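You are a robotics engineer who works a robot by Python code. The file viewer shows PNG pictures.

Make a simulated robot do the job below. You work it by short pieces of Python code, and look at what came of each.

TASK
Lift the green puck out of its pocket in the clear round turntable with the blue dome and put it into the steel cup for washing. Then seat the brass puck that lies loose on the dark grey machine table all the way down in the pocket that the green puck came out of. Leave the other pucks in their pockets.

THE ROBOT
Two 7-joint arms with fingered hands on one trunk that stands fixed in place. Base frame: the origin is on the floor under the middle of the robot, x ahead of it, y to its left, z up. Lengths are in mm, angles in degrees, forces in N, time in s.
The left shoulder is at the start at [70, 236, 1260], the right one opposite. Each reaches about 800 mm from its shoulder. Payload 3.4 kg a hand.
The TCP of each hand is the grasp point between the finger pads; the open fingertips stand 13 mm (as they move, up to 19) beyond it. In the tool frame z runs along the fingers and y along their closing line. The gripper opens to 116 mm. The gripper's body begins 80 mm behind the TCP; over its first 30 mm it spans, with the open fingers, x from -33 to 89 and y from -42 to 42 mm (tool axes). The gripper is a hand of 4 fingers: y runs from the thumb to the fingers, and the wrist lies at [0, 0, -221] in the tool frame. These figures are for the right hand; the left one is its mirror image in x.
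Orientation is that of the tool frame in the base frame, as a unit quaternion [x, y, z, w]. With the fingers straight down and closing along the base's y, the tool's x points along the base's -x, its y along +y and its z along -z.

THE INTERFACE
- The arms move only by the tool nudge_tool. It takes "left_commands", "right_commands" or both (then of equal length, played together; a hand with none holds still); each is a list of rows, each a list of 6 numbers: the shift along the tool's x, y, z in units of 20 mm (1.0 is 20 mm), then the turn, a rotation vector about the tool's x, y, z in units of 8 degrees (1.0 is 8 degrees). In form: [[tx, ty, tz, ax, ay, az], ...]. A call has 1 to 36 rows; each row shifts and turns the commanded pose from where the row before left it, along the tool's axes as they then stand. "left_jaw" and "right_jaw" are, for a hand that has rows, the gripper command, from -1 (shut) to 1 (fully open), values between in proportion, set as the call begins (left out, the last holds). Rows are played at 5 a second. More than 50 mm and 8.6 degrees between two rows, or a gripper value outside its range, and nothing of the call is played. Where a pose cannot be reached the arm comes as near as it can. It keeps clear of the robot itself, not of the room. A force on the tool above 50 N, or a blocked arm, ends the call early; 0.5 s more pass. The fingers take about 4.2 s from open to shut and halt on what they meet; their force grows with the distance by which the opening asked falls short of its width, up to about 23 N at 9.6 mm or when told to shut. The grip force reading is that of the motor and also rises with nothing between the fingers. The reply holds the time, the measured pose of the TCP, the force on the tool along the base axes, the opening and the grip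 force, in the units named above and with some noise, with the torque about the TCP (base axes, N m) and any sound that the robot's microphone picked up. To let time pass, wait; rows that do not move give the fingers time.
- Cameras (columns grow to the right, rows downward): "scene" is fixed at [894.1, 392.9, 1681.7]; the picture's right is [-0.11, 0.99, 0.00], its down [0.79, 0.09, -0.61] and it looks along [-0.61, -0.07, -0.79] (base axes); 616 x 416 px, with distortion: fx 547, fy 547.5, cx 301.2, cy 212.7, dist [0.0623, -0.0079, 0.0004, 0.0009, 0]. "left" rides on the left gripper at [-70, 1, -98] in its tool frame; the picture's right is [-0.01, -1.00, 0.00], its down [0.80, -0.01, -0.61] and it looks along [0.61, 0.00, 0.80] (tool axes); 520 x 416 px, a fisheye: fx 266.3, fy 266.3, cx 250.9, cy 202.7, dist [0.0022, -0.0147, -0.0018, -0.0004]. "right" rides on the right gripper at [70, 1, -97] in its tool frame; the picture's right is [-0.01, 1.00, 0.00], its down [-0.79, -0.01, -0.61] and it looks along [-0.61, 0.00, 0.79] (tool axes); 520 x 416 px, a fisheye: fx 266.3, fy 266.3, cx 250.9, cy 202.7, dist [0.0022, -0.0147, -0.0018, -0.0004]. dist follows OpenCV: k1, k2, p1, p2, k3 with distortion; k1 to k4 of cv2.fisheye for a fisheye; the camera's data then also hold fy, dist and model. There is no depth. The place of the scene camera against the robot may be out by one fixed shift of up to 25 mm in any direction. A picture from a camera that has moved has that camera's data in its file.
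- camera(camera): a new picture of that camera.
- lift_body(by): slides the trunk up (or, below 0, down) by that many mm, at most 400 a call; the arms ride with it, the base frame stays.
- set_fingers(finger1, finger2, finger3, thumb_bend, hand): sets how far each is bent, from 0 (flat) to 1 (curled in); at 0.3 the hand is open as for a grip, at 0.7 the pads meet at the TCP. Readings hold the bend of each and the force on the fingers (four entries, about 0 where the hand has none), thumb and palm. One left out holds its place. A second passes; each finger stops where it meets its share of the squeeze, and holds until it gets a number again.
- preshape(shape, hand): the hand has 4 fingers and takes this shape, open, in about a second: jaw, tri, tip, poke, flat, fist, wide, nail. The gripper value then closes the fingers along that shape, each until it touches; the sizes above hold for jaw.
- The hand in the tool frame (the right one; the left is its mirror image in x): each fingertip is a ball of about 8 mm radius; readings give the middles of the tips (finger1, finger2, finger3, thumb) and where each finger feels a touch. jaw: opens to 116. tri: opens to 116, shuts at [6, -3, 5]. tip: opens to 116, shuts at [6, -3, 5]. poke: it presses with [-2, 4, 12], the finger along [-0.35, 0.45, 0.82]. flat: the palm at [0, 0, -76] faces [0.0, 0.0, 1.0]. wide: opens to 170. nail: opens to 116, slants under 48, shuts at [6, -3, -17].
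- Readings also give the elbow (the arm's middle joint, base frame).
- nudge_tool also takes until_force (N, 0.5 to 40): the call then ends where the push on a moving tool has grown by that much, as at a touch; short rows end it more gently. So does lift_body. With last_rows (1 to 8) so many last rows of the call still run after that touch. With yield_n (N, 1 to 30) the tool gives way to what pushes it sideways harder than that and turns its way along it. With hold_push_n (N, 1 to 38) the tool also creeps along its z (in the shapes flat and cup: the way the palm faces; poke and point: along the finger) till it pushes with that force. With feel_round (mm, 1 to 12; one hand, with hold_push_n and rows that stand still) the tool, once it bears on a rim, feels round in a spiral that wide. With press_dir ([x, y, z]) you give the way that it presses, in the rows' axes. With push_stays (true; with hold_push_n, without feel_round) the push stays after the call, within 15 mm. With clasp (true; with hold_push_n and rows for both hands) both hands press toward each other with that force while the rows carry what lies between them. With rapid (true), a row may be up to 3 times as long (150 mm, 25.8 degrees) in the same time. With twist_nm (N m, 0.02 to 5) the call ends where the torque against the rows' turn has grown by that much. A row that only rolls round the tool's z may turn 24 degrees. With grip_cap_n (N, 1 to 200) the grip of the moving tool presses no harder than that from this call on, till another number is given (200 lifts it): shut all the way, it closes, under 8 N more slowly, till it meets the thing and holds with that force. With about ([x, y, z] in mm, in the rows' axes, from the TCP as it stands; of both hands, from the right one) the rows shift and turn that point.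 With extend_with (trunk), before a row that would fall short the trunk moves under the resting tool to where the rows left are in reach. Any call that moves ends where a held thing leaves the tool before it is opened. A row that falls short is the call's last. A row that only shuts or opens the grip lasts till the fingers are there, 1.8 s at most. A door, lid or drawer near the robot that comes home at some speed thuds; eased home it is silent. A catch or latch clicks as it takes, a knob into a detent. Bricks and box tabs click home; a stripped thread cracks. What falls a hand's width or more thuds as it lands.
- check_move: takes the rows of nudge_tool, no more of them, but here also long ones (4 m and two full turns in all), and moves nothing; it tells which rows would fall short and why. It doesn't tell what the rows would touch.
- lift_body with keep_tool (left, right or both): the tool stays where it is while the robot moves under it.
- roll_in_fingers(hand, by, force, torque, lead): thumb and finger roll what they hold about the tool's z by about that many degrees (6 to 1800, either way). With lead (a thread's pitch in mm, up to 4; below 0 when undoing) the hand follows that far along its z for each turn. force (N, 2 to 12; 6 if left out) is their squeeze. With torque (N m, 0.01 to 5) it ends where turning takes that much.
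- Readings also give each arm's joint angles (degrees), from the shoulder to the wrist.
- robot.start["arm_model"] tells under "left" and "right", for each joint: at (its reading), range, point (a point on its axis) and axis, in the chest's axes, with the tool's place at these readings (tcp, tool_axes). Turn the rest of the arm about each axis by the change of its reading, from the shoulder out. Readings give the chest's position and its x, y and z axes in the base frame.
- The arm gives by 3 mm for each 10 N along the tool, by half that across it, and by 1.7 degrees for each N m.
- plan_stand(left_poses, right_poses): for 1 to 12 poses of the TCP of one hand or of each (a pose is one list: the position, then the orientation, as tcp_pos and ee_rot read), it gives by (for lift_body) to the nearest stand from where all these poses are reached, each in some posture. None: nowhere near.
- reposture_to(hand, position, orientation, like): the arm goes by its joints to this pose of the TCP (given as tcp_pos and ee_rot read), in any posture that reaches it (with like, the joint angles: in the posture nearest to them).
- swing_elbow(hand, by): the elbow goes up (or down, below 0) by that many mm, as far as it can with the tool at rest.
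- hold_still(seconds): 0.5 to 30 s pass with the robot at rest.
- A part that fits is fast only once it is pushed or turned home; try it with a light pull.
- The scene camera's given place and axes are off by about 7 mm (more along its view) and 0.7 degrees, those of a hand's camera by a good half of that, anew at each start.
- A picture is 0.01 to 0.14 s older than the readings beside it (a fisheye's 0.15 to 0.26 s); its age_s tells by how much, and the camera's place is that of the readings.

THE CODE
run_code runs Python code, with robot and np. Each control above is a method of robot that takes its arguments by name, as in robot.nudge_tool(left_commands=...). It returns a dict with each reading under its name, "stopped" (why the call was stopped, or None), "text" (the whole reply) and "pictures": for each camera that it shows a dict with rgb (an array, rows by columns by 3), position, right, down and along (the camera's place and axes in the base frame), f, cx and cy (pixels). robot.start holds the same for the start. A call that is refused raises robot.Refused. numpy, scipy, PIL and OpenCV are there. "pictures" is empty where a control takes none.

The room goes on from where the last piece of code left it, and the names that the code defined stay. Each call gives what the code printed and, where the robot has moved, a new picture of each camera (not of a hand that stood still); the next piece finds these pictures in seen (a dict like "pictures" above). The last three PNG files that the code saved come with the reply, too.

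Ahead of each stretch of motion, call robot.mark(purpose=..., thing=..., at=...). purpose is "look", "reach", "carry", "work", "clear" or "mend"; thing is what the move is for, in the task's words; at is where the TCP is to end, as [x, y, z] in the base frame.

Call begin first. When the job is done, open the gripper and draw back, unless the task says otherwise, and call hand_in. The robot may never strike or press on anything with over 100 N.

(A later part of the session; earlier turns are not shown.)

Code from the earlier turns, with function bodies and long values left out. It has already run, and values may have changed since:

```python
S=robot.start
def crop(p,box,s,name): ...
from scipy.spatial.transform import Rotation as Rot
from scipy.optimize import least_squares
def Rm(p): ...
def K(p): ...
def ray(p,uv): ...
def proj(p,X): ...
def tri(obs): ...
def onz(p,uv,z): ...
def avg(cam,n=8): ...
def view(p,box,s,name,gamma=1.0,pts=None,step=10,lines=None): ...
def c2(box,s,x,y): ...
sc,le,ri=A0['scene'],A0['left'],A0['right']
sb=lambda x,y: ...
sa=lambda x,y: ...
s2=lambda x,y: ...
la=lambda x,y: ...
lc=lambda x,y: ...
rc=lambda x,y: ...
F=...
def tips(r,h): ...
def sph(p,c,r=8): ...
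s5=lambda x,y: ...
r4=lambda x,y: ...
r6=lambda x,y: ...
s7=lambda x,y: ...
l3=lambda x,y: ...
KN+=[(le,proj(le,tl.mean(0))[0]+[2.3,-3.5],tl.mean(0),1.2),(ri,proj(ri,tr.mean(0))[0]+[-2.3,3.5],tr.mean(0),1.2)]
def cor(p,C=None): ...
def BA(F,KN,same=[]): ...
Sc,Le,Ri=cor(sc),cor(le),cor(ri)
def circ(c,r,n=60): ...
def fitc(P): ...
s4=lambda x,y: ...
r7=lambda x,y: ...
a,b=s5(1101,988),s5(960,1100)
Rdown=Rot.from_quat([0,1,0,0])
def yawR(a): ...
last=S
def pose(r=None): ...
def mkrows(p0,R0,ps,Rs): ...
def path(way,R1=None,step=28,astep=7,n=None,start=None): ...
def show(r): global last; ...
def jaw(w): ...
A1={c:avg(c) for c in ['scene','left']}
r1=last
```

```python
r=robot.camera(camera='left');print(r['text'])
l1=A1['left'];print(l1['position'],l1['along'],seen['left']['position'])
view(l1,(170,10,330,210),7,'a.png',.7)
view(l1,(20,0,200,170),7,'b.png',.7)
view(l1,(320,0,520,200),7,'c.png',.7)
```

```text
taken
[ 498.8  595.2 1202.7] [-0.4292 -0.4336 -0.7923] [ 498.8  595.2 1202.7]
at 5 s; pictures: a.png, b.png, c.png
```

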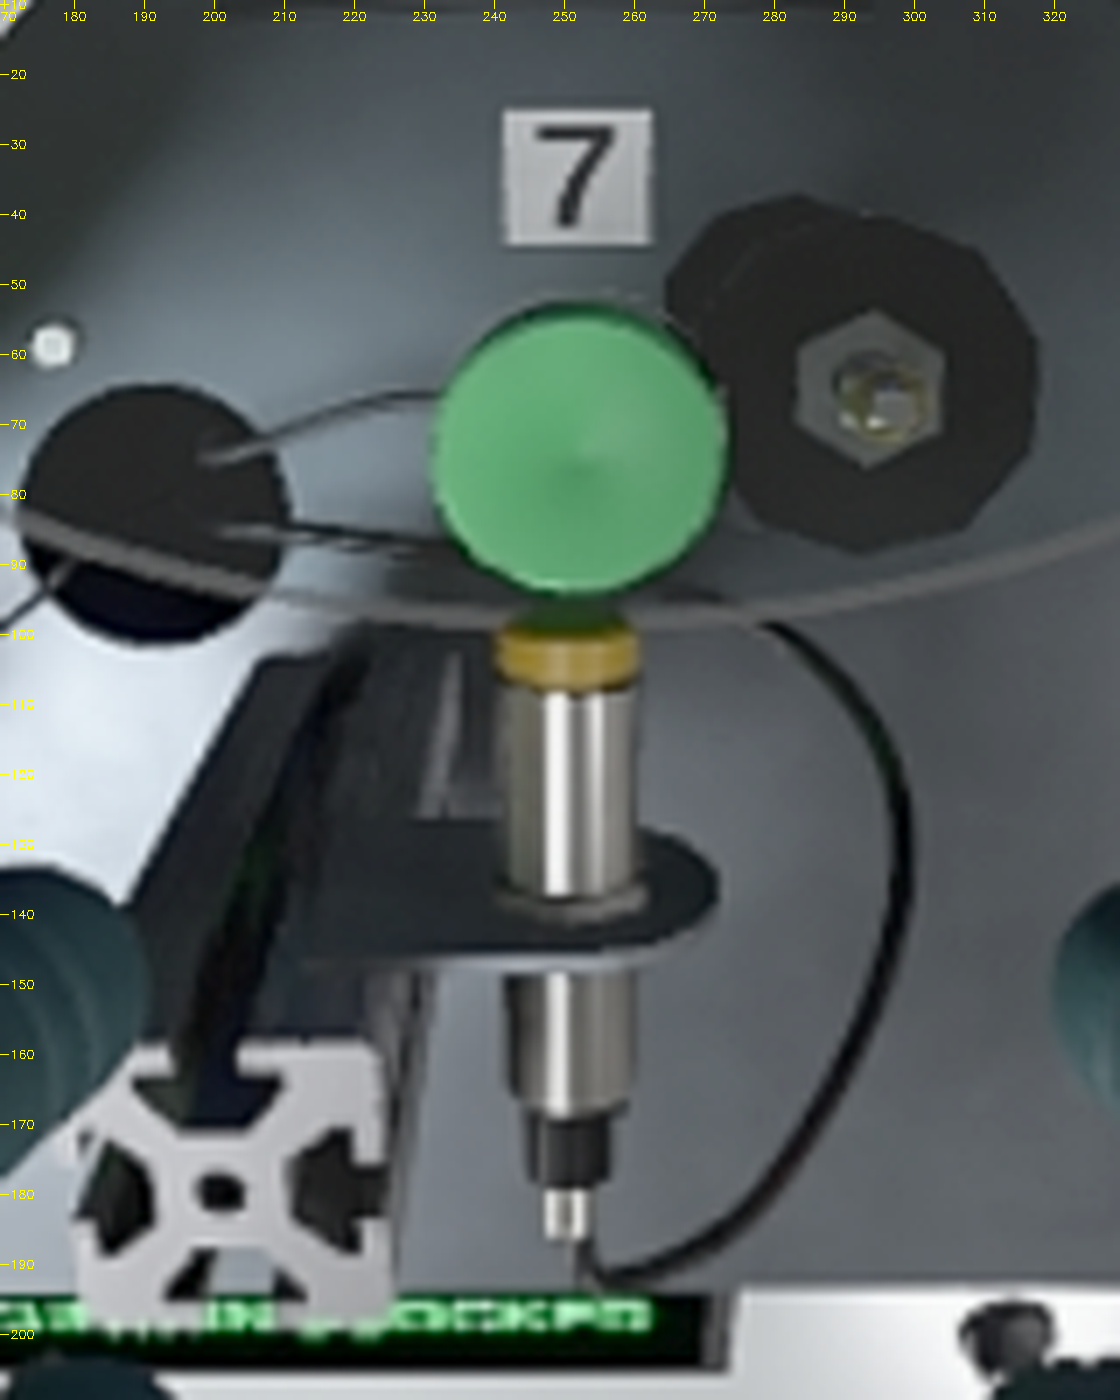

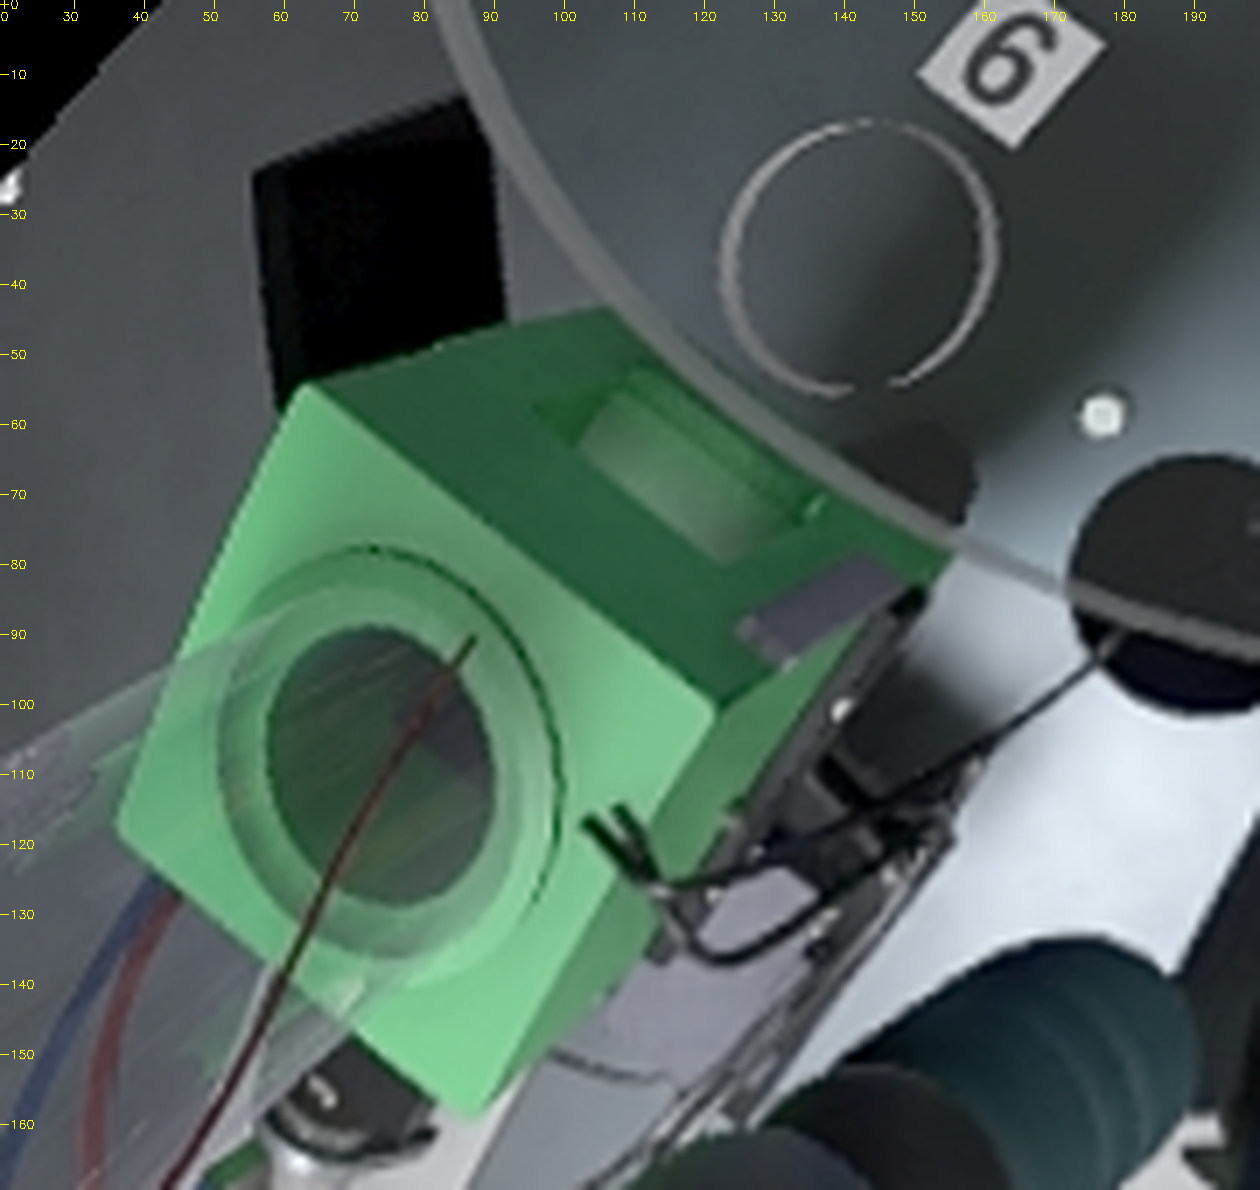

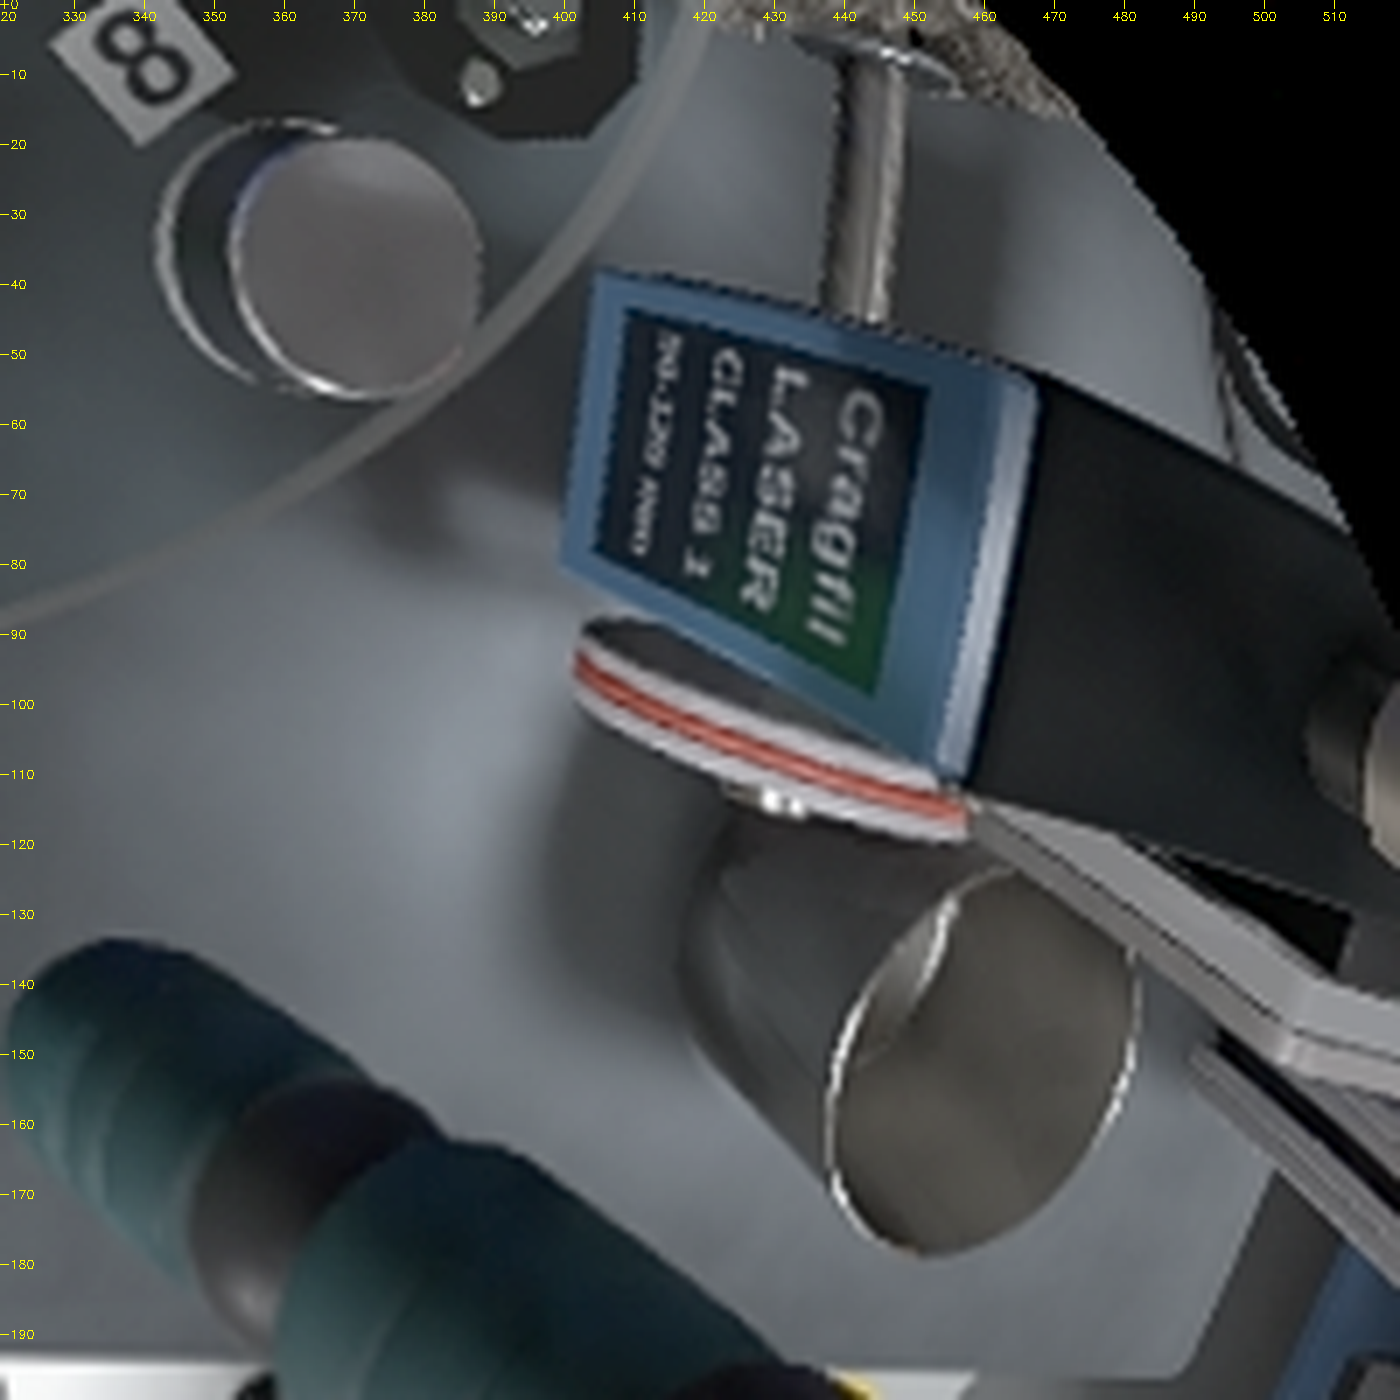

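```python
a1=lambda x,y:c2((170,10),7,x,y);b1=lambda x,y:c2((20,0),7,x,y);c1=lambda x,y:c2((320,0),7,x,y)
F['green'].append((l1,a1(579,453)));F['post'].append((l1,a1(220,1191)))
F['gc1'].append((l1,b1(305,381)));F['gc2'].append((l1,b1(718,708)));F['gc3'].append((l1,b1(476,1123)))
F['l6'].append((l1,b1(1012,61)));F['p8'].append((l1,c1(360,266)))
F['l7']=[(sc,s7(769,713)),(l1,a1(578,177))];F['l8']=[(sc,s7(643,1015)),(l1,c1(143,58))]
F['yel'].append((l1,l3(718,666)));F['white'].append((l1,l3(621,667)))
SAME=[['blue','grey','black','yel','white','gbtn'],['l5','l6','l7','l8'],['gc1','gc2','gc3'],['p5','p8']]
CAL,X=BA(F,KN,SAME)
Sc,Le,Ri,L1=cor(sc),cor(le),cor(ri),cor(l1)
G=X['green'];er=np.array([-1,-1,0])/2**.5;et=np.array([-1,1,0])/2**.5
def loc(P): return np.round([(P-G)@er,(P-G)@et,P[2]],1)
zt=X['l7'][2]
print('green',fitc([onz(L1,a1(*u),G[2]) for u in [(430,452),(579,312),(728,452),(579,594)]]))
print('pocket out',fitc([onz(L1,b1(*u),zt) for u in [(718,270),(865,117),(1000,250),(835,398)]]))
print('pocket in',fitc([onz(L1,b1(*u),zt) for u in [(736,270),(865,130),(981,250),(835,383)]]))
print('sensor',[loc(onz(L1,a1(*u),983)) for u in [(497,625),(640,625),(718,890)]], loc(onz(L1,a1(570,960),1000)))
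for k,o in {'boxc':[(Sc,s7(640,680)),(L1,c1(1036,385))],'boxc2':[(Sc,s7(515,575)),(L1,c1(955,770))],'cab':[(Le,la(490,315)),(L1,b1(603,815))]}.items():
    x,r=tri(o);print(k,x.round(1),loc(x),r)
print(loc(X['gc2']),loc(X['post']))
for z in [920,930,940]:
    print('cup',z,fitc([onz(Sc,sa(*u),z) for u in [(307,700),(465,538),(350,590),(580,580),(440,852),(340,800)]]),fitc([onz(L1,c1(*u),z) for u in [(829,1130),(925,1255),(1138,1000),(1010,872),(870,1000),(1100,1140)]]))
```

```text
[[11.88  7.76 -8.18  0.32 -0.03 -0.22]
 [-1.13  1.53  4.17  0.11  0.07  0.28]
 [ 0.93 -2.03  4.06 -0.21  0.11  0.34]] 14.335399392853247
blue [363.5 206.9 783.9] [1.3 1.2 2.1] [[-0.0, 0.1], [0.1, 0.2], [0.1, 0.1]]
post [ 387.1  540.6 1021.8] [0.7 0.6 1.5] [[-0.0, 0.1], [-0.1, 0.1], [0.1, 0.0]]
green [471.1 567.  994.8] [0.6 0.7 1.7] [[0.3, 0.1], [-0.2, 0.0], [0.0, 0.2]]
brass [501.6 279.  883. ] [1.1 1.1 1.7] [[-0.2, 0.1], [0.3, -0.1]]
l6 [462.9 658.1 977.8] [0.6 0.8 1.6] [[-0.1, -0.1], [-0.2, -0.4], [-0.1, 0.1]]
l5 [490.9 728.  977.8] [0.9 1.  1.6] [[-0.1, -0.1], [-0.3, -0.1]]
p5 [469.5 749.4 994.5] [0.9 1.1 1.6] [[0.1, -0.2], [0.2, -0.1]]
p8 [562.8 529.9 994.6] [0.7 0.9 1.5] [[-0.1, -0.1], [-0.1, -0.0], [0.0, -0.1]]
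gbtn [122.5 444.6 783.9] [1.6 1.2 2.2] [[0.2, 0.1], [0.3, 0.1]]
gc1 [ 401.1  690.5 1027.8] [0.8 0.8 1.6] [[0.4, 0.2], [-0.0, -0.1], [0.1, 0.2]]
gc2 [ 401.6  626.9 1027.5] [0.7 0.6 1.5] [[0.1, -0.5], [-0.2, -0.2], [0.1, 0.0]]
gc3 [ 338.   626.4 1027.9] [0.9 0.7 1.5] [[-0.3, -0.0], [0.0, 0.3], [0.0, -0.3]]
grey [316.2 254.2 783.9] [1.3 1.1 2.1] [[-0.1, 0.0], [0.2, 0.1], [0.3, -0.0]]
black [268.1 302.7 783.9] [1.4 1.1 2.1] [[0.3, 0.2], [0.3, 0.6], [-0.1, 0.4]]
yel [219.  348.9 784. ] [1.4 1.1 2.1] [[0.0, 0.1], [0.1, 0.2], [0.0, -0.2]]
white [170.  396.2 784. ] [1.5 1.1 2.1] [[0.2, -0.2], [0.3, 0.2], [0.2, -0.4]]
d1 [302.6 336.7 795.8] [1.3 1.  2.5] [[-0.2, -0.3], [-0.3, -0.3], [-0.1, -0.1]]
d2 [341.8 376.6 814. ] [1.2 1.1 2.9] [[-0.0, 0.1], [-0.0, 0.1]]
d3 [140.1 496.  794.6] [3.6 1.3 5.7] [[-0.2, 0.0], [-0.2, 0.0]]
pc [ 59.  452.  761.7] [5.4 1.4 7.6] [[-0.1, -0.0], [-0.1, -0.0]]
led [ 141.2 -124.   255.9] [ 5.2  5.  10.8] [[-0.1, -0.1], [-0.1, -0.1]]
l7 [492.6 589.1 978. ] [0.6 0.7 1.6] [[-0.3, 0.2], [-0.2, -0.1]]
l8 [562.5 560.7 977.9] [0.7 0.9 1.5] [[-0.1, 0.1], [-0.1, -0.0]]
green (array([471., 567.]), np.float64(16.1))
pocket out (array([432.9, 657.5]), np.float64(18.2))
pocket in (array([433. , 657.5]), np.float64(16.1))
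sensor [array([ 23. ,   9.5, 983. ]), array([ 22.9,  -7.4, 983. ]), array([ 57.5, -18. , 983. ])] [5.95e+01 7.00e-01 1.00e+03]
boxc [ 563.9  534.6 1107.4] [ -42.7  -88.6 1107.4] [array([-0.1, -0.1]), array([-0. , -0.4])]
boxc2 [ 545.4  514.8 1106.2] [ -15.6  -89.5 1106.2] [array([0.2, 0.2]), array([-0. ,  0.7])]
cab [ 382.7  631.2 1026.4] [  17.1  107.9 1026.4] [array([-0.4,  0.3]), array([ 0.9, -0.1])]
[   6.8   91.5 1027.5] [  78.1   40.7 1021.8]
cup 920 (array([616.2, 304.4]), np.float64(45.5)) (array([629. , 288.6]), np.float64(46.8))
cup 930 (array([620. , 305.7]), np.float64(44.9)) (array([624.2, 299.5]), np.float64(45.1))
cup 940 (array([623.7, 307. ]), np.float64(44.3)) (array([619.5, 310.3]), np.float64(43.4))
at 5 s; pictures: none, as the robot has not moved
```

```python
Tg=G+19*(-er);Tg[2]=994
robot.mark(purpose='reach',thing='green puck',at=Tg.round(1).tolist())
show(robot.nudge_tool(left_commands=path([[Tg[0],Tg[1],1050],[Tg[0],Tg[1],1018]],yawR(45),step=18)))
def snap(cams=('scene','left'),n=6):
    A={c:avg(c,n) for c in cams}
    for c in A:A[c]['cam']=c
    return A
A2=snap();r2=last;l2=A2['left'];L2=cor(l2)
view(l2,(150,110,350,290),6,'a.png',.7,lines=[proj(L2,circ(G,16))])
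view(A2['scene'],(380,150,560,350),6,'b.png',.7,lines=[sph(Sc,c) for c in tips(last,'left')])
print(Tg)
```

```text
stopped None
clock: 6.9
left_tcp_pos: [483.0, 582.0, 1016.8]
left_ee_rot: [-0.381, 0.925, 0.002, 0.0]
left_force: [0.4, -0.1, -0.7]
left_wrist_torque: [-0.01, 0.01, -0.02]
left_width: 53.6
left_gripper_force: 0.1
left_shape: tri
left_bend: [0.52, 0.51, 0.52, 0.51]
left_finger forces: [0.0, 0.0, 0.0, 0.0, 0.1, 0.1]
left_fingertips: [[-18.4, 34.1, 5.7], [18.7, 35.0, 4.6], [19.1, -33.9, 5.4], [-19.0, -34.8, 4.0]]
left_joint angles: [-53.1, 125.5, 12.4, 57.0, -44.7, 67.6, -66.5]
left_elbow: [219.0, 456.3, 1335.5]
left joints allow a turn about the tool's z of: [110.0, -250.0]
trunk travel left (down, up): [-766.0, 174.0]
chest position: [3.8, 2.4, 1258.8]
[484.53633984 580.4706546  994.        ]
at 7 s; pictures: scene, left, a.png, b.png
```

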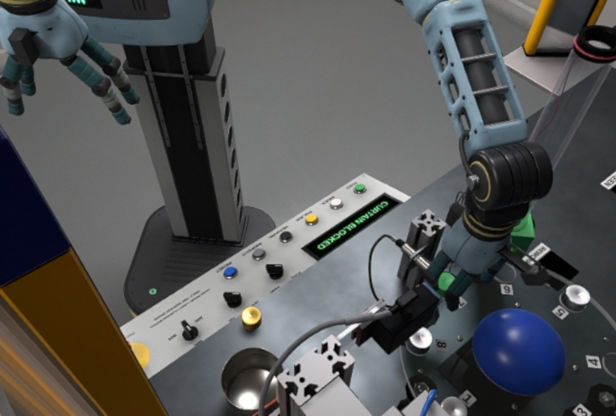

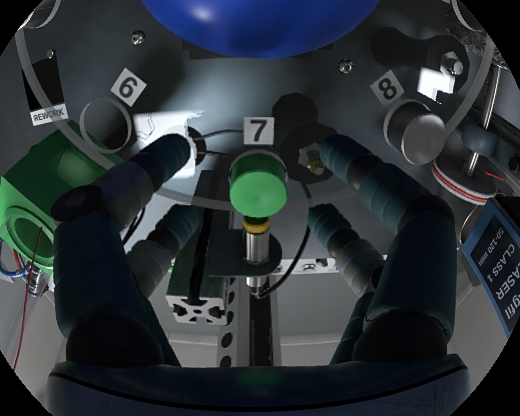

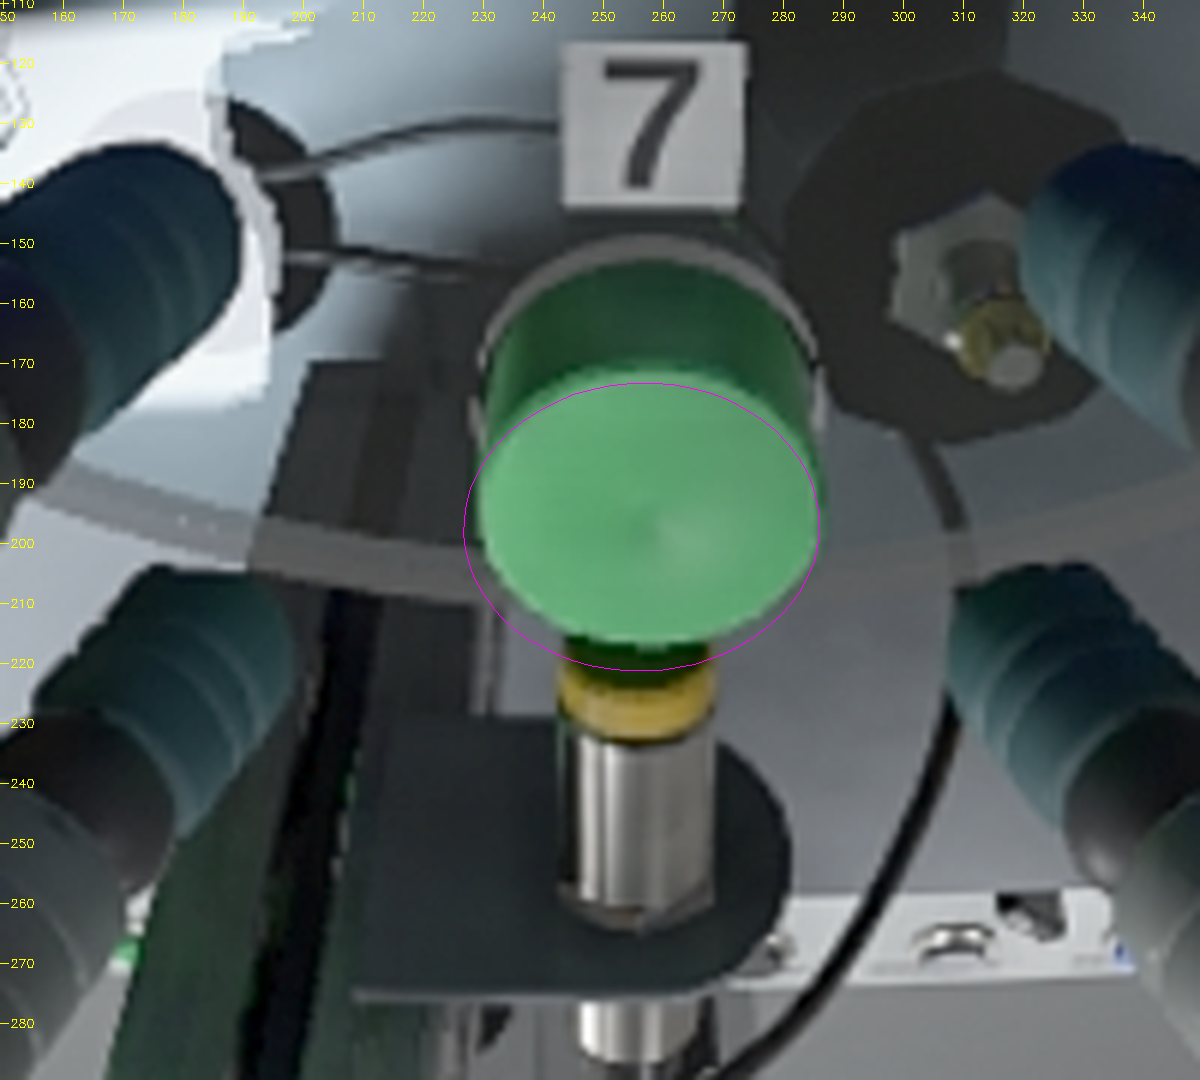

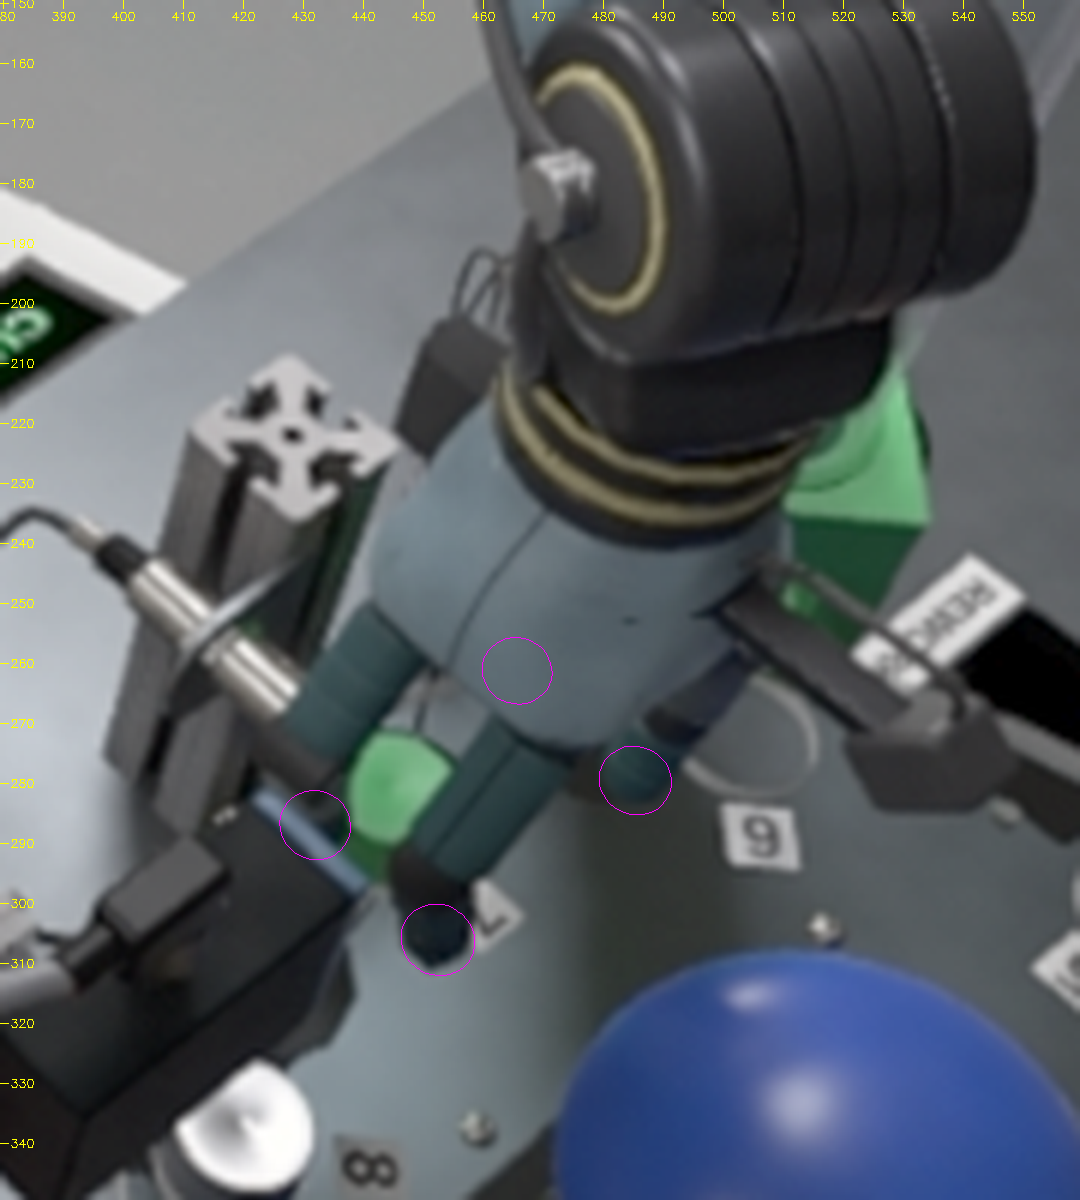

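```python
view(l2,(140,110,370,260),6,'a.png',.55,lines=[sph(L2,c) for c in tips(r2,'left')])
view(l2,(0,20,260,340),4,'b.png',.6,step=20)
view(l2,(300,20,520,340),4,'c.png',.6,step=20)
```

```text
at 7 s; pictures: a.png, b.png, c.png
```

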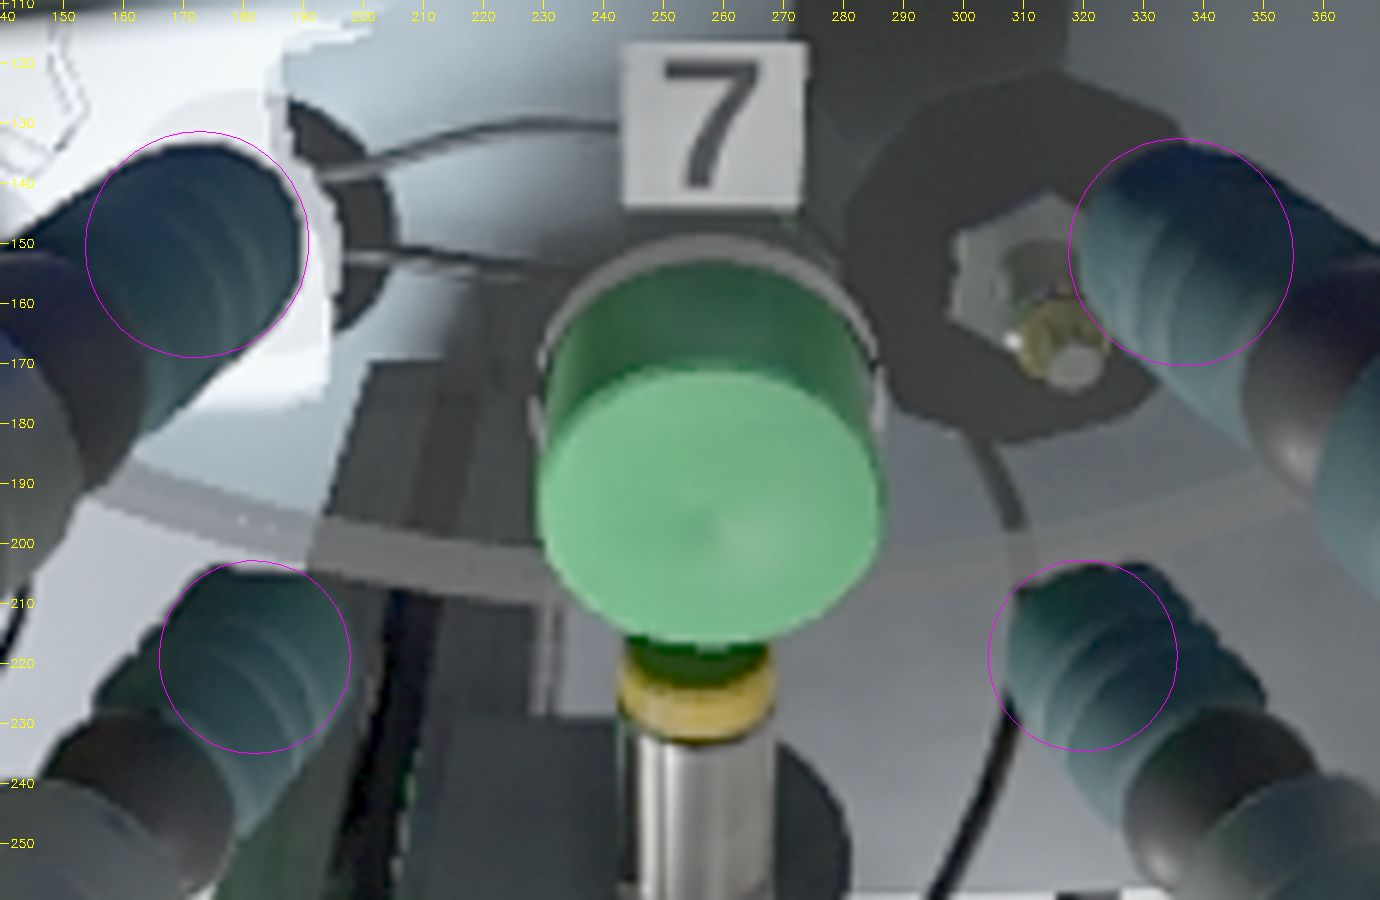

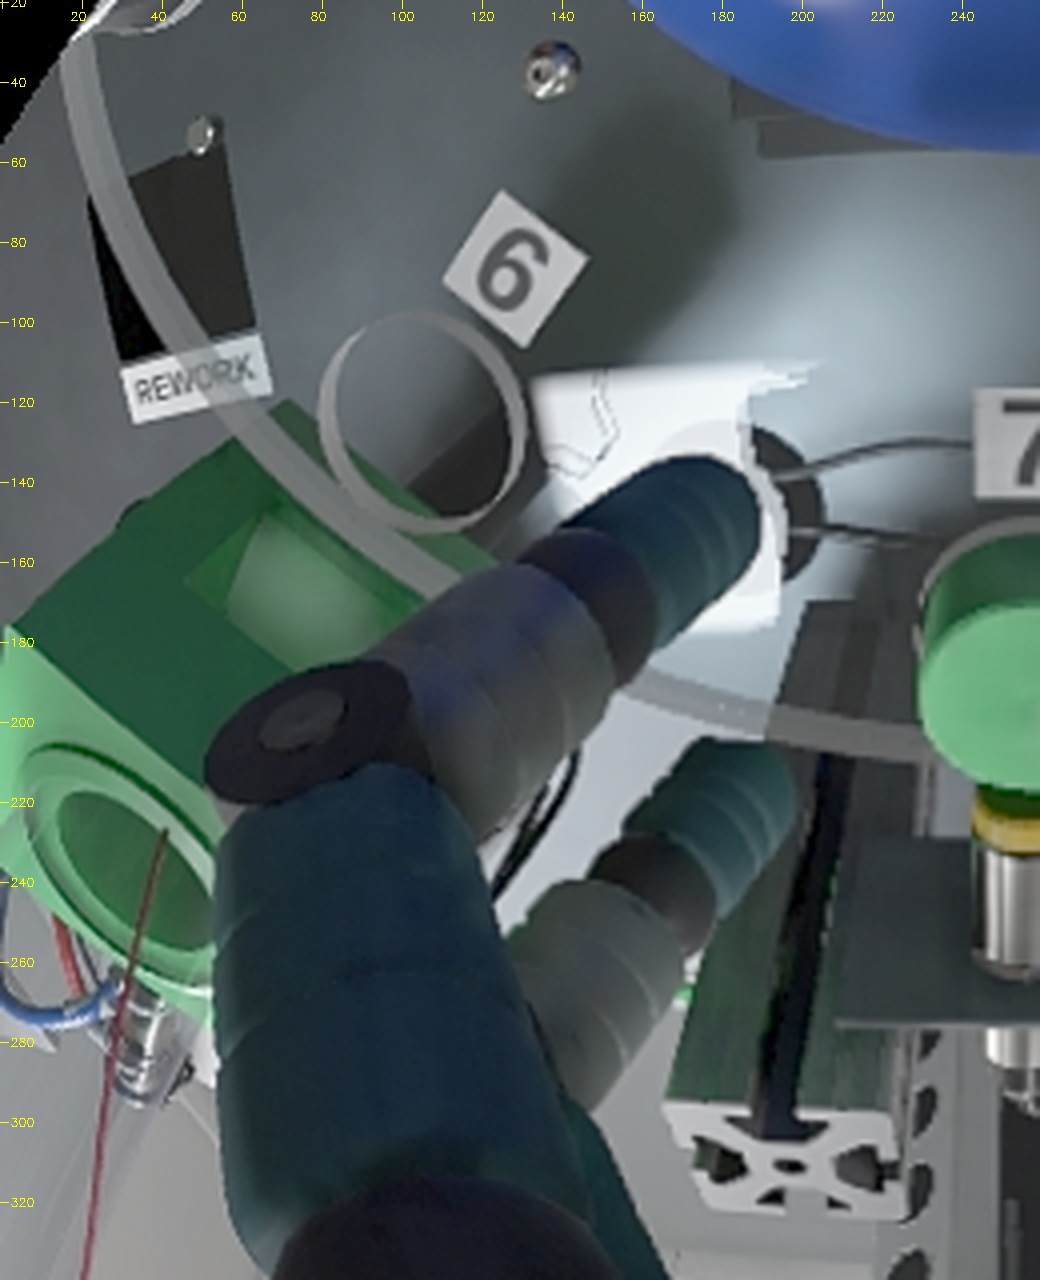

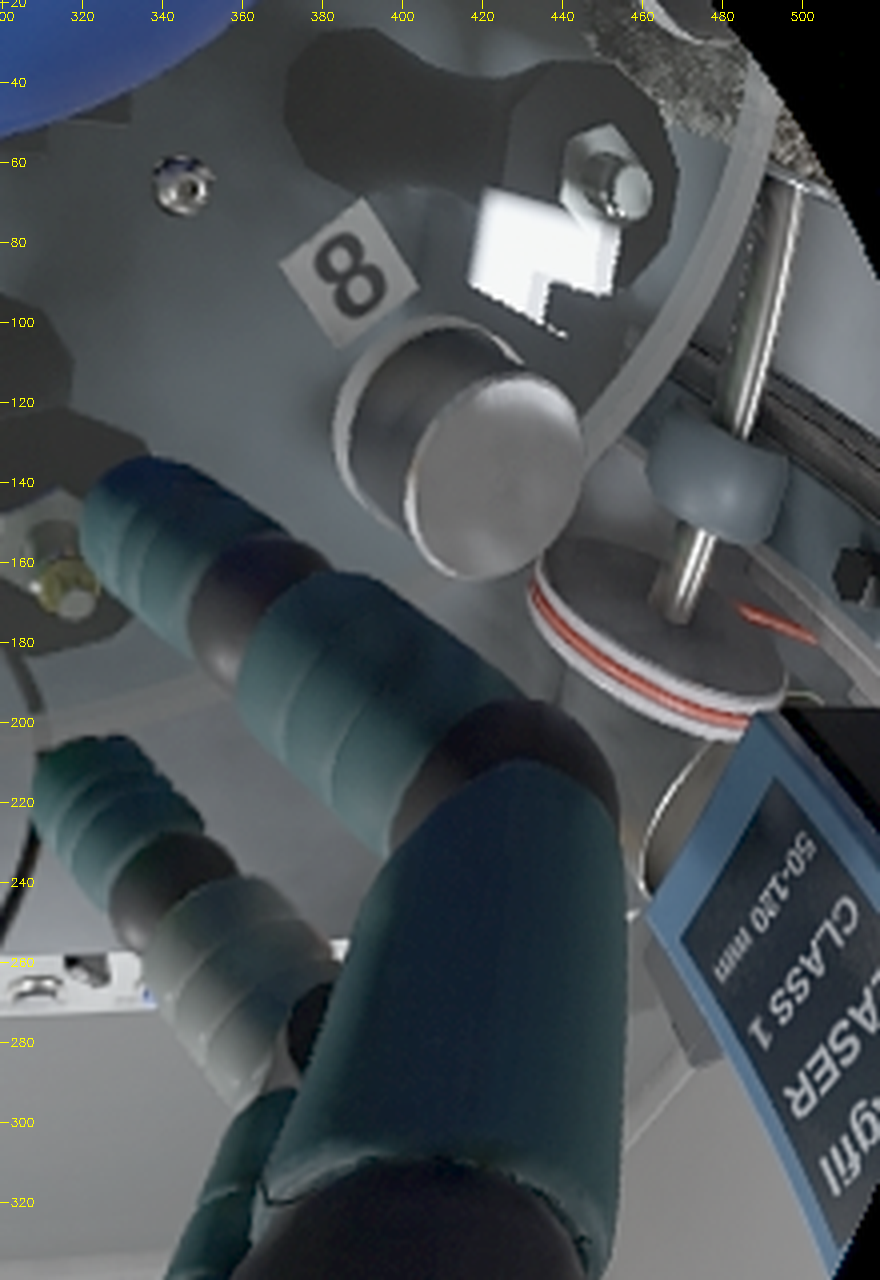

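```python
a2=lambda x,y:c2((150,110),6,x,y);b2=lambda x,y:c2((0,20),4,x,y);cc2=lambda x,y:c2((300,20),4,x,y)
def ccen(p,uvs,z):
    q=cor(p);P=np.array([onz(q,u,z) for u in uvs])[:,:2];A=np.c_[2*P,np.ones(len(P))];s=np.linalg.lstsq(A,(P**2).sum(1),rcond=None)[0]
    return proj(q,[s[0],s[1],z])[0]
g2=[a2(480,505),a2(650,369),a2(822,510),a2(650,647)]
F['green'].append((l2,ccen(l2,g2,994)))
F['l7'].append((l2,ccen(l2,[a2(560,41),a2(748,43),a2(740,209),a2(564,207)],978)))
F['l6'].append((l2,ccen(l2,[b2(502,189),b2(590,258),b2(525,349),b2(442,281)],978)))
F['l8'].append((l2,ccen(l2,[cc2(363,196),cc2(420,285),cc2(336,348),cc2(277,263)],978)))
F['p8'].append((l2,ccen(l2,[cc2(404,500),cc2(520,374),cc2(584,450),cc2(470,579)],994)))
F['post'].append((l2,b2(790,1165)));F['gc1'].append((l2,b2(7,625)))
t2=tips(r2,'left')
for c,o in zip(t2,[(0,.3),(.5,.3),(1.6,.3),(.5,-.3)]): KN.append((l2,proj(L2,c)[0]+o,c,1.0))
def BA(F,KN,same=[],pr=None):
    names=list(F);X0=np.array([tri(F[k])[0] for k in names])
    ps={id(p):p for k in names for p,_ in F[k]}
    vs=[i for i,p in ps.items() if p['cam']!='scene'];nv=len(vs);o0=18+6*nv
    sig=np.array([[13,13,14,.45,.45,.45],[2,2,3,.27,.27,.27],[2,2,3,.27,.27,.27]]);sv=np.array([.35]*3+[.12]*3)
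    def cams(x):
        C=x[:18].reshape(3,6);V=x[18:o0].reshape(-1,6)
        return C,V,{i:cor(p,C+(V[vs.index(i)] if i in vs else 0)) for i,p in ps.items()}
    def res(x):
        C,V,q=cams(x);X=x[o0:].reshape(-1,3)
        r=[(C/sig).ravel(),(V/sv).ravel()]
        for k,Xk in zip(names,X):
            for p,uv in F[k]: r.append((proj(q[id(p)],Xk)[0]-uv)/.35)
        for p,uv,Xk,s in KN: r.append((proj(cor(p,C),Xk)[0]-uv)/s)
        for g in same:
            z=np.array([X[names.index(k)][2] for k in g]);r.append((z-z.mean())/.4)
        return np.concatenate(r)
    o=least_squares(res,np.r_[CAL.ravel(),np.zeros(6*nv),X0.ravel()],loss='soft_l1',f_scale=2,x_scale='jac',max_nfev=25)
    C,V,q=cams(o.x);X=dict(zip(names,o.x[o0:].reshape(-1,3)))
    sd=np.sqrt(np.diag(np.linalg.inv(o.jac.T@o.jac)))
    print(C.round(2),V.round(2),o.cost)
    for i,k in enumerate(names):
        if pr is None or k in pr: print(k,X[k].round(1),sd[o0+3*i:o0+3+3*i].round(1),[np.round(proj(q[id(p)],X[k])[0]-uv,1).tolist() for p,uv in F[k]])
    return C,X
CAL,X=BA(F,KN,SAME,['green','brass','l6','l7','l8','p8','post','gc1'])
G=X['green'];L2=cor(l2);Sc=cor(sc);zt=X['l7'][2]
print(fitc([onz(L2,u,G[2]) for u in g2]))
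print('p7',fitc([onz(L2,a2(*u),zt) for u in [(470,410),(650,233),(830,400),(481,345),(812,335)]]))
print('p6',fitc([onz(L2,b2(*u),zt) for u in [(318,410),(420,309),(528,430),(430,534)]]))
```

```text
[[ 9.64  7.83 -9.35  0.27  0.11 -0.05]
 [-1.18  1.42  4.4   0.12 -0.04  0.4 ]
 [ 1.16 -1.83  4.38 -0.06 -0.03  0.27]] [[ 0.07  0.01 -0.08  0.01 -0.03  0.07]
 [ 0.06  0.    0.05 -0.03  0.    0.05]
 [ 0.13 -0.53  0.42  0.15  0.07  0.08]
 [-0.33  0.33 -0.35 -0.09 -0.05 -0.11]] 28.332361620303885
post [ 387.4  541.  1019.9] [0.6 0.5 0.8] [[-0.0, 0.2], [0.0, 0.2], [0.1, -0.1], [-0.0, 0.1]]
green [471.6 567.2 993.1] [0.5 0.5 0.9] [[0.3, -0.0], [-0.0, 0.0], [-0.1, 0.3], [0.1, -0.1]]
brass [501.7 278.3 881.5] [0.9 0.8 1.3] [[-0.1, 0.1], [0.2, -0.1]]
l6 [464.1 658.6 975.8] [0.6 0.6 1. ] [[-0.0, 0.1], [-0.0, -0.4], [0.2, -0.2], [-0.3, 0.2]]
p8 [563.4 529.6 992.6] [0.5 0.6 0.9] [[-0.1, -0.1], [-0.1, -0.0], [-0.4, 0.0], [0.3, -0.0]]
gc1 [ 402.2  691.  1026.8] [0.7 0.6 0.9] [[0.3, -0.0], [0.1, -0.1], [0.1, 0.2], [0.0, -0.0]]
l7 [493.4 589.1 976.2] [0.6 0.5 0.9] [[-0.4, 0.1], [0.0, -0.0], [-0.1, -0.0]]
l8 [563.6 560.5 976.2] [0.6 0.6 0.9] [[-0.1, 0.2], [-0.0, -0.1], [-0.1, 0.1]]
(array([472.3, 567.4]), np.float64(15.4))
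p7 (array([474. , 568.9]), np.float64(17.6))
p6 (array([436.4, 657.7]), np.float64(18.2))
at 7 s; pictures: none, as the robot has not moved
```

```python
Tg=np.array([485.2,580.8,992.])
show(robot.nudge_tool(left_commands=path([Tg],yawR(45),n=5),until_force=5))
A3=snap(('left',));r3=last;l3p=A3['left'];L3=cor(l3p)
print(tips(last,'left'))
view(l3p,(140,110,370,280),6,'a.png',.6,lines=[proj(L3,circ(G,15.5)),proj(L3,circ([G[0],G[1],zt],18.2))])
```

```text
stopped None
clock: 8.4
left_tcp_pos: [488.1, 582.0, 990.9]
left_ee_rot: [-0.385, 0.923, 0.002, 0.0]
left_force: [1.2, 0.2, 0.0]
left_wrist_torque: [0.02, -0.01, -0.01]
left_width: 53.6
left_gripper_force: 0.2
left_shape: tri
left_bend: [0.52, 0.51, 0.52, 0.51]
left_finger forces: [0.1, 0.0, 0.0, 0.1, 0.1, 0.1]
left_fingertips: [[-18.4, 34.1, 5.7], [18.7, 35.0, 4.6], [19.1, -33.9, 5.4], [-19.0, -34.8, 4.0]]
left_joint angles: [-58.5, 126.2, 14.1, 55.2, -43.0, 65.1, -66.7]
left_elbow: [228.3, 452.2, 1324.9]
left joints allow a turn about the tool's z of: [110.0, -260.0]
trunk travel left (down, up): [-766.0, 174.0]
chest position: [3.8, 2.4, 1258.8]
[[476.80602265 619.08841843 985.35425443]
 [450.06473597 593.3544122  986.40044293]
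 [498.74224872 544.59585565 985.34549481]
 [526.19098162 571.03123107 986.80082607]]
at 8 s; pictures: scene, left, a.png
```

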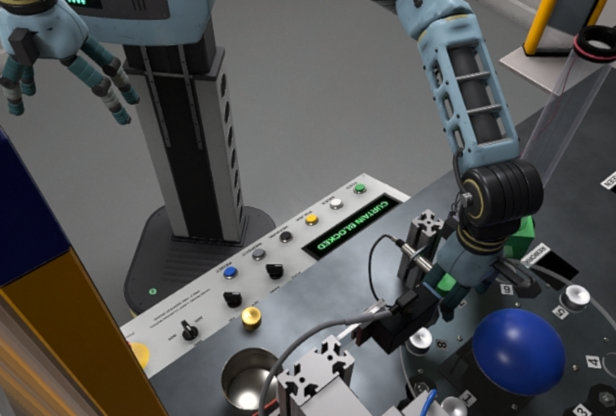

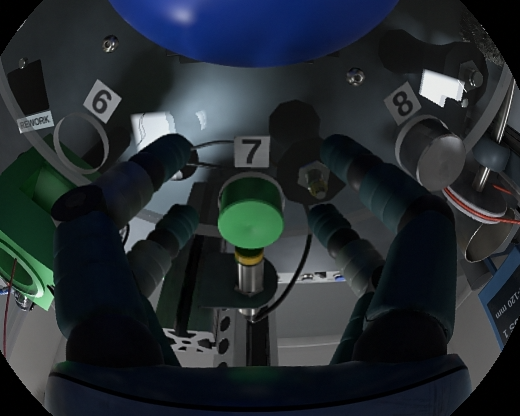

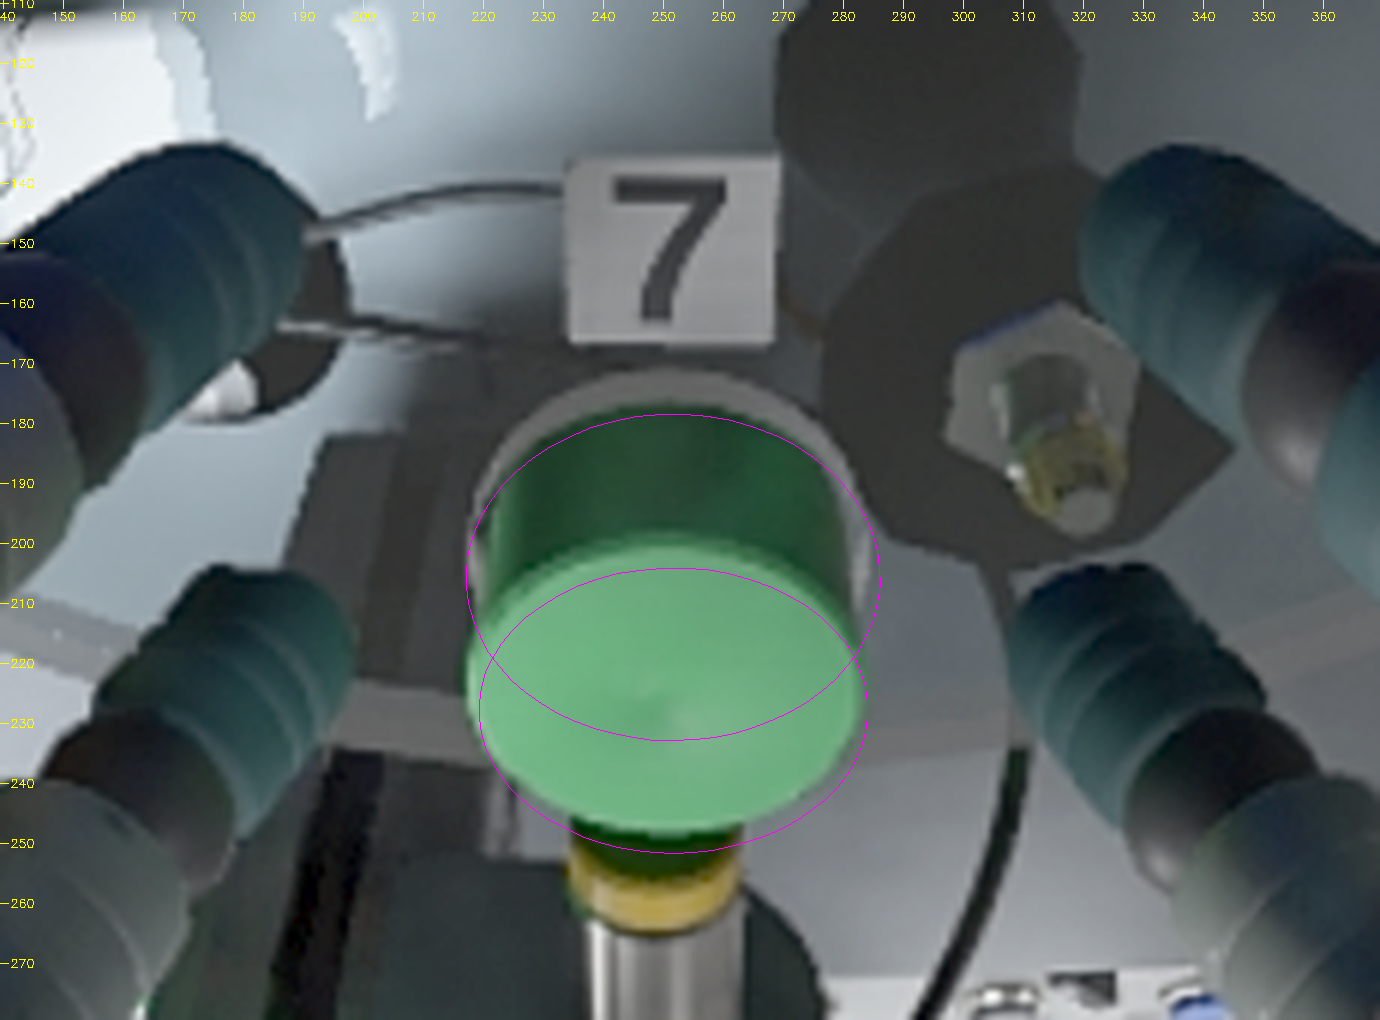

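```python
a3=lambda x,y:c2((140,110),6,x,y)
g3=[a3(466,685),a3(665,542),a3(864,690),a3(665,837)]
def intool(P,r): 
    p,R=pose(r);return R.inv().apply(np.array(P)-p)
for z in [991,992,993,994]:
    c,rr=fitc([onz(L3,u,z) for u in g3]);print(z,c,rr,intool([*c,z],r3).round(1))
for z in [974,975,976,977]:
    for L,uv in [(L3,[a3(566,156),a3(783,155),a3(775,345),a3(570,344)]),(L2,[a2(560,41),a2(748,43),a2(740,209),a2(564,207)]),(cor(l1),[a1(502,109),a1(654,109),a1(652,245),a1(505,245)])]:
        P=np.array([onz(L,u,z) for u in uv]);print(z,P.mean(0).round(1),np.linalg.norm(P-np.roll(P,1,0),axis=1).round(1))
view(l3p,(0,20,260,360),4,'b.png',.6,step=20)
view(l3p,(300,20,520,360),4,'c.png',.6,step=20)
for r,l in [(r1,l1),(r2,l2),(r3,l3p)]:print(intool(l['position'],r),pose(r)[1].inv().apply(l['along']))
```

```text
991 [471.3 567.8] 16.0 [21.9  1.9 -0.1]
992 [471.9 568.5] 15.9 [21.   2.  -1.1]
993 [472.5 569.1] 15.7 [20.1  2.  -2.1]
994 [473.2 569.8] 15.5 [19.1  2.  -3.1]
974 [493.8 589.8 974. ] [16.4 16.4 16.6 16.5]
974 [493.5 588.3 974. ] [16.4 16.6 16.4 16.4]
974 [492.5 589.  974. ] [16.7 17.1 16.7 16.9]
975 [494.1 590.2 975. ] [16.3 16.2 16.5 16.4]
975 [493.8 588.6 975. ] [16.2 16.5 16.3 16.3]
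975 [492.5 589.  975. ] [16.6 17.1 16.6 16.8]
976 [494.5 590.5 976. ] [16.1 16.1 16.3 16.2]
976 [494.1 588.9 976. ] [16.1 16.4 16.2 16.1]
976 [492.6 589.  976. ] [16.5 17.  16.5 16.7]
977 [494.8 590.9 977. ] [16.  15.9 16.2 16.1]
977 [494.3 589.2 977. ] [16.  16.3 16.1 16. ]
977 [492.6 589.  977. ] [16.5 16.9 16.5 16.6]
[-70.06595366   0.70096528 -96.91378017] [ 0.60654618 -0.00368403  0.79501513]
[-69.72486696   0.63071374 -95.89225792] [ 0.60606179 -0.00647284  0.79535952]
[-68.81568472   1.2227974  -97.69030813] [ 0.60843628 -0.00565139  0.79364864]
at 8 s; pictures: b.png, c.png
```

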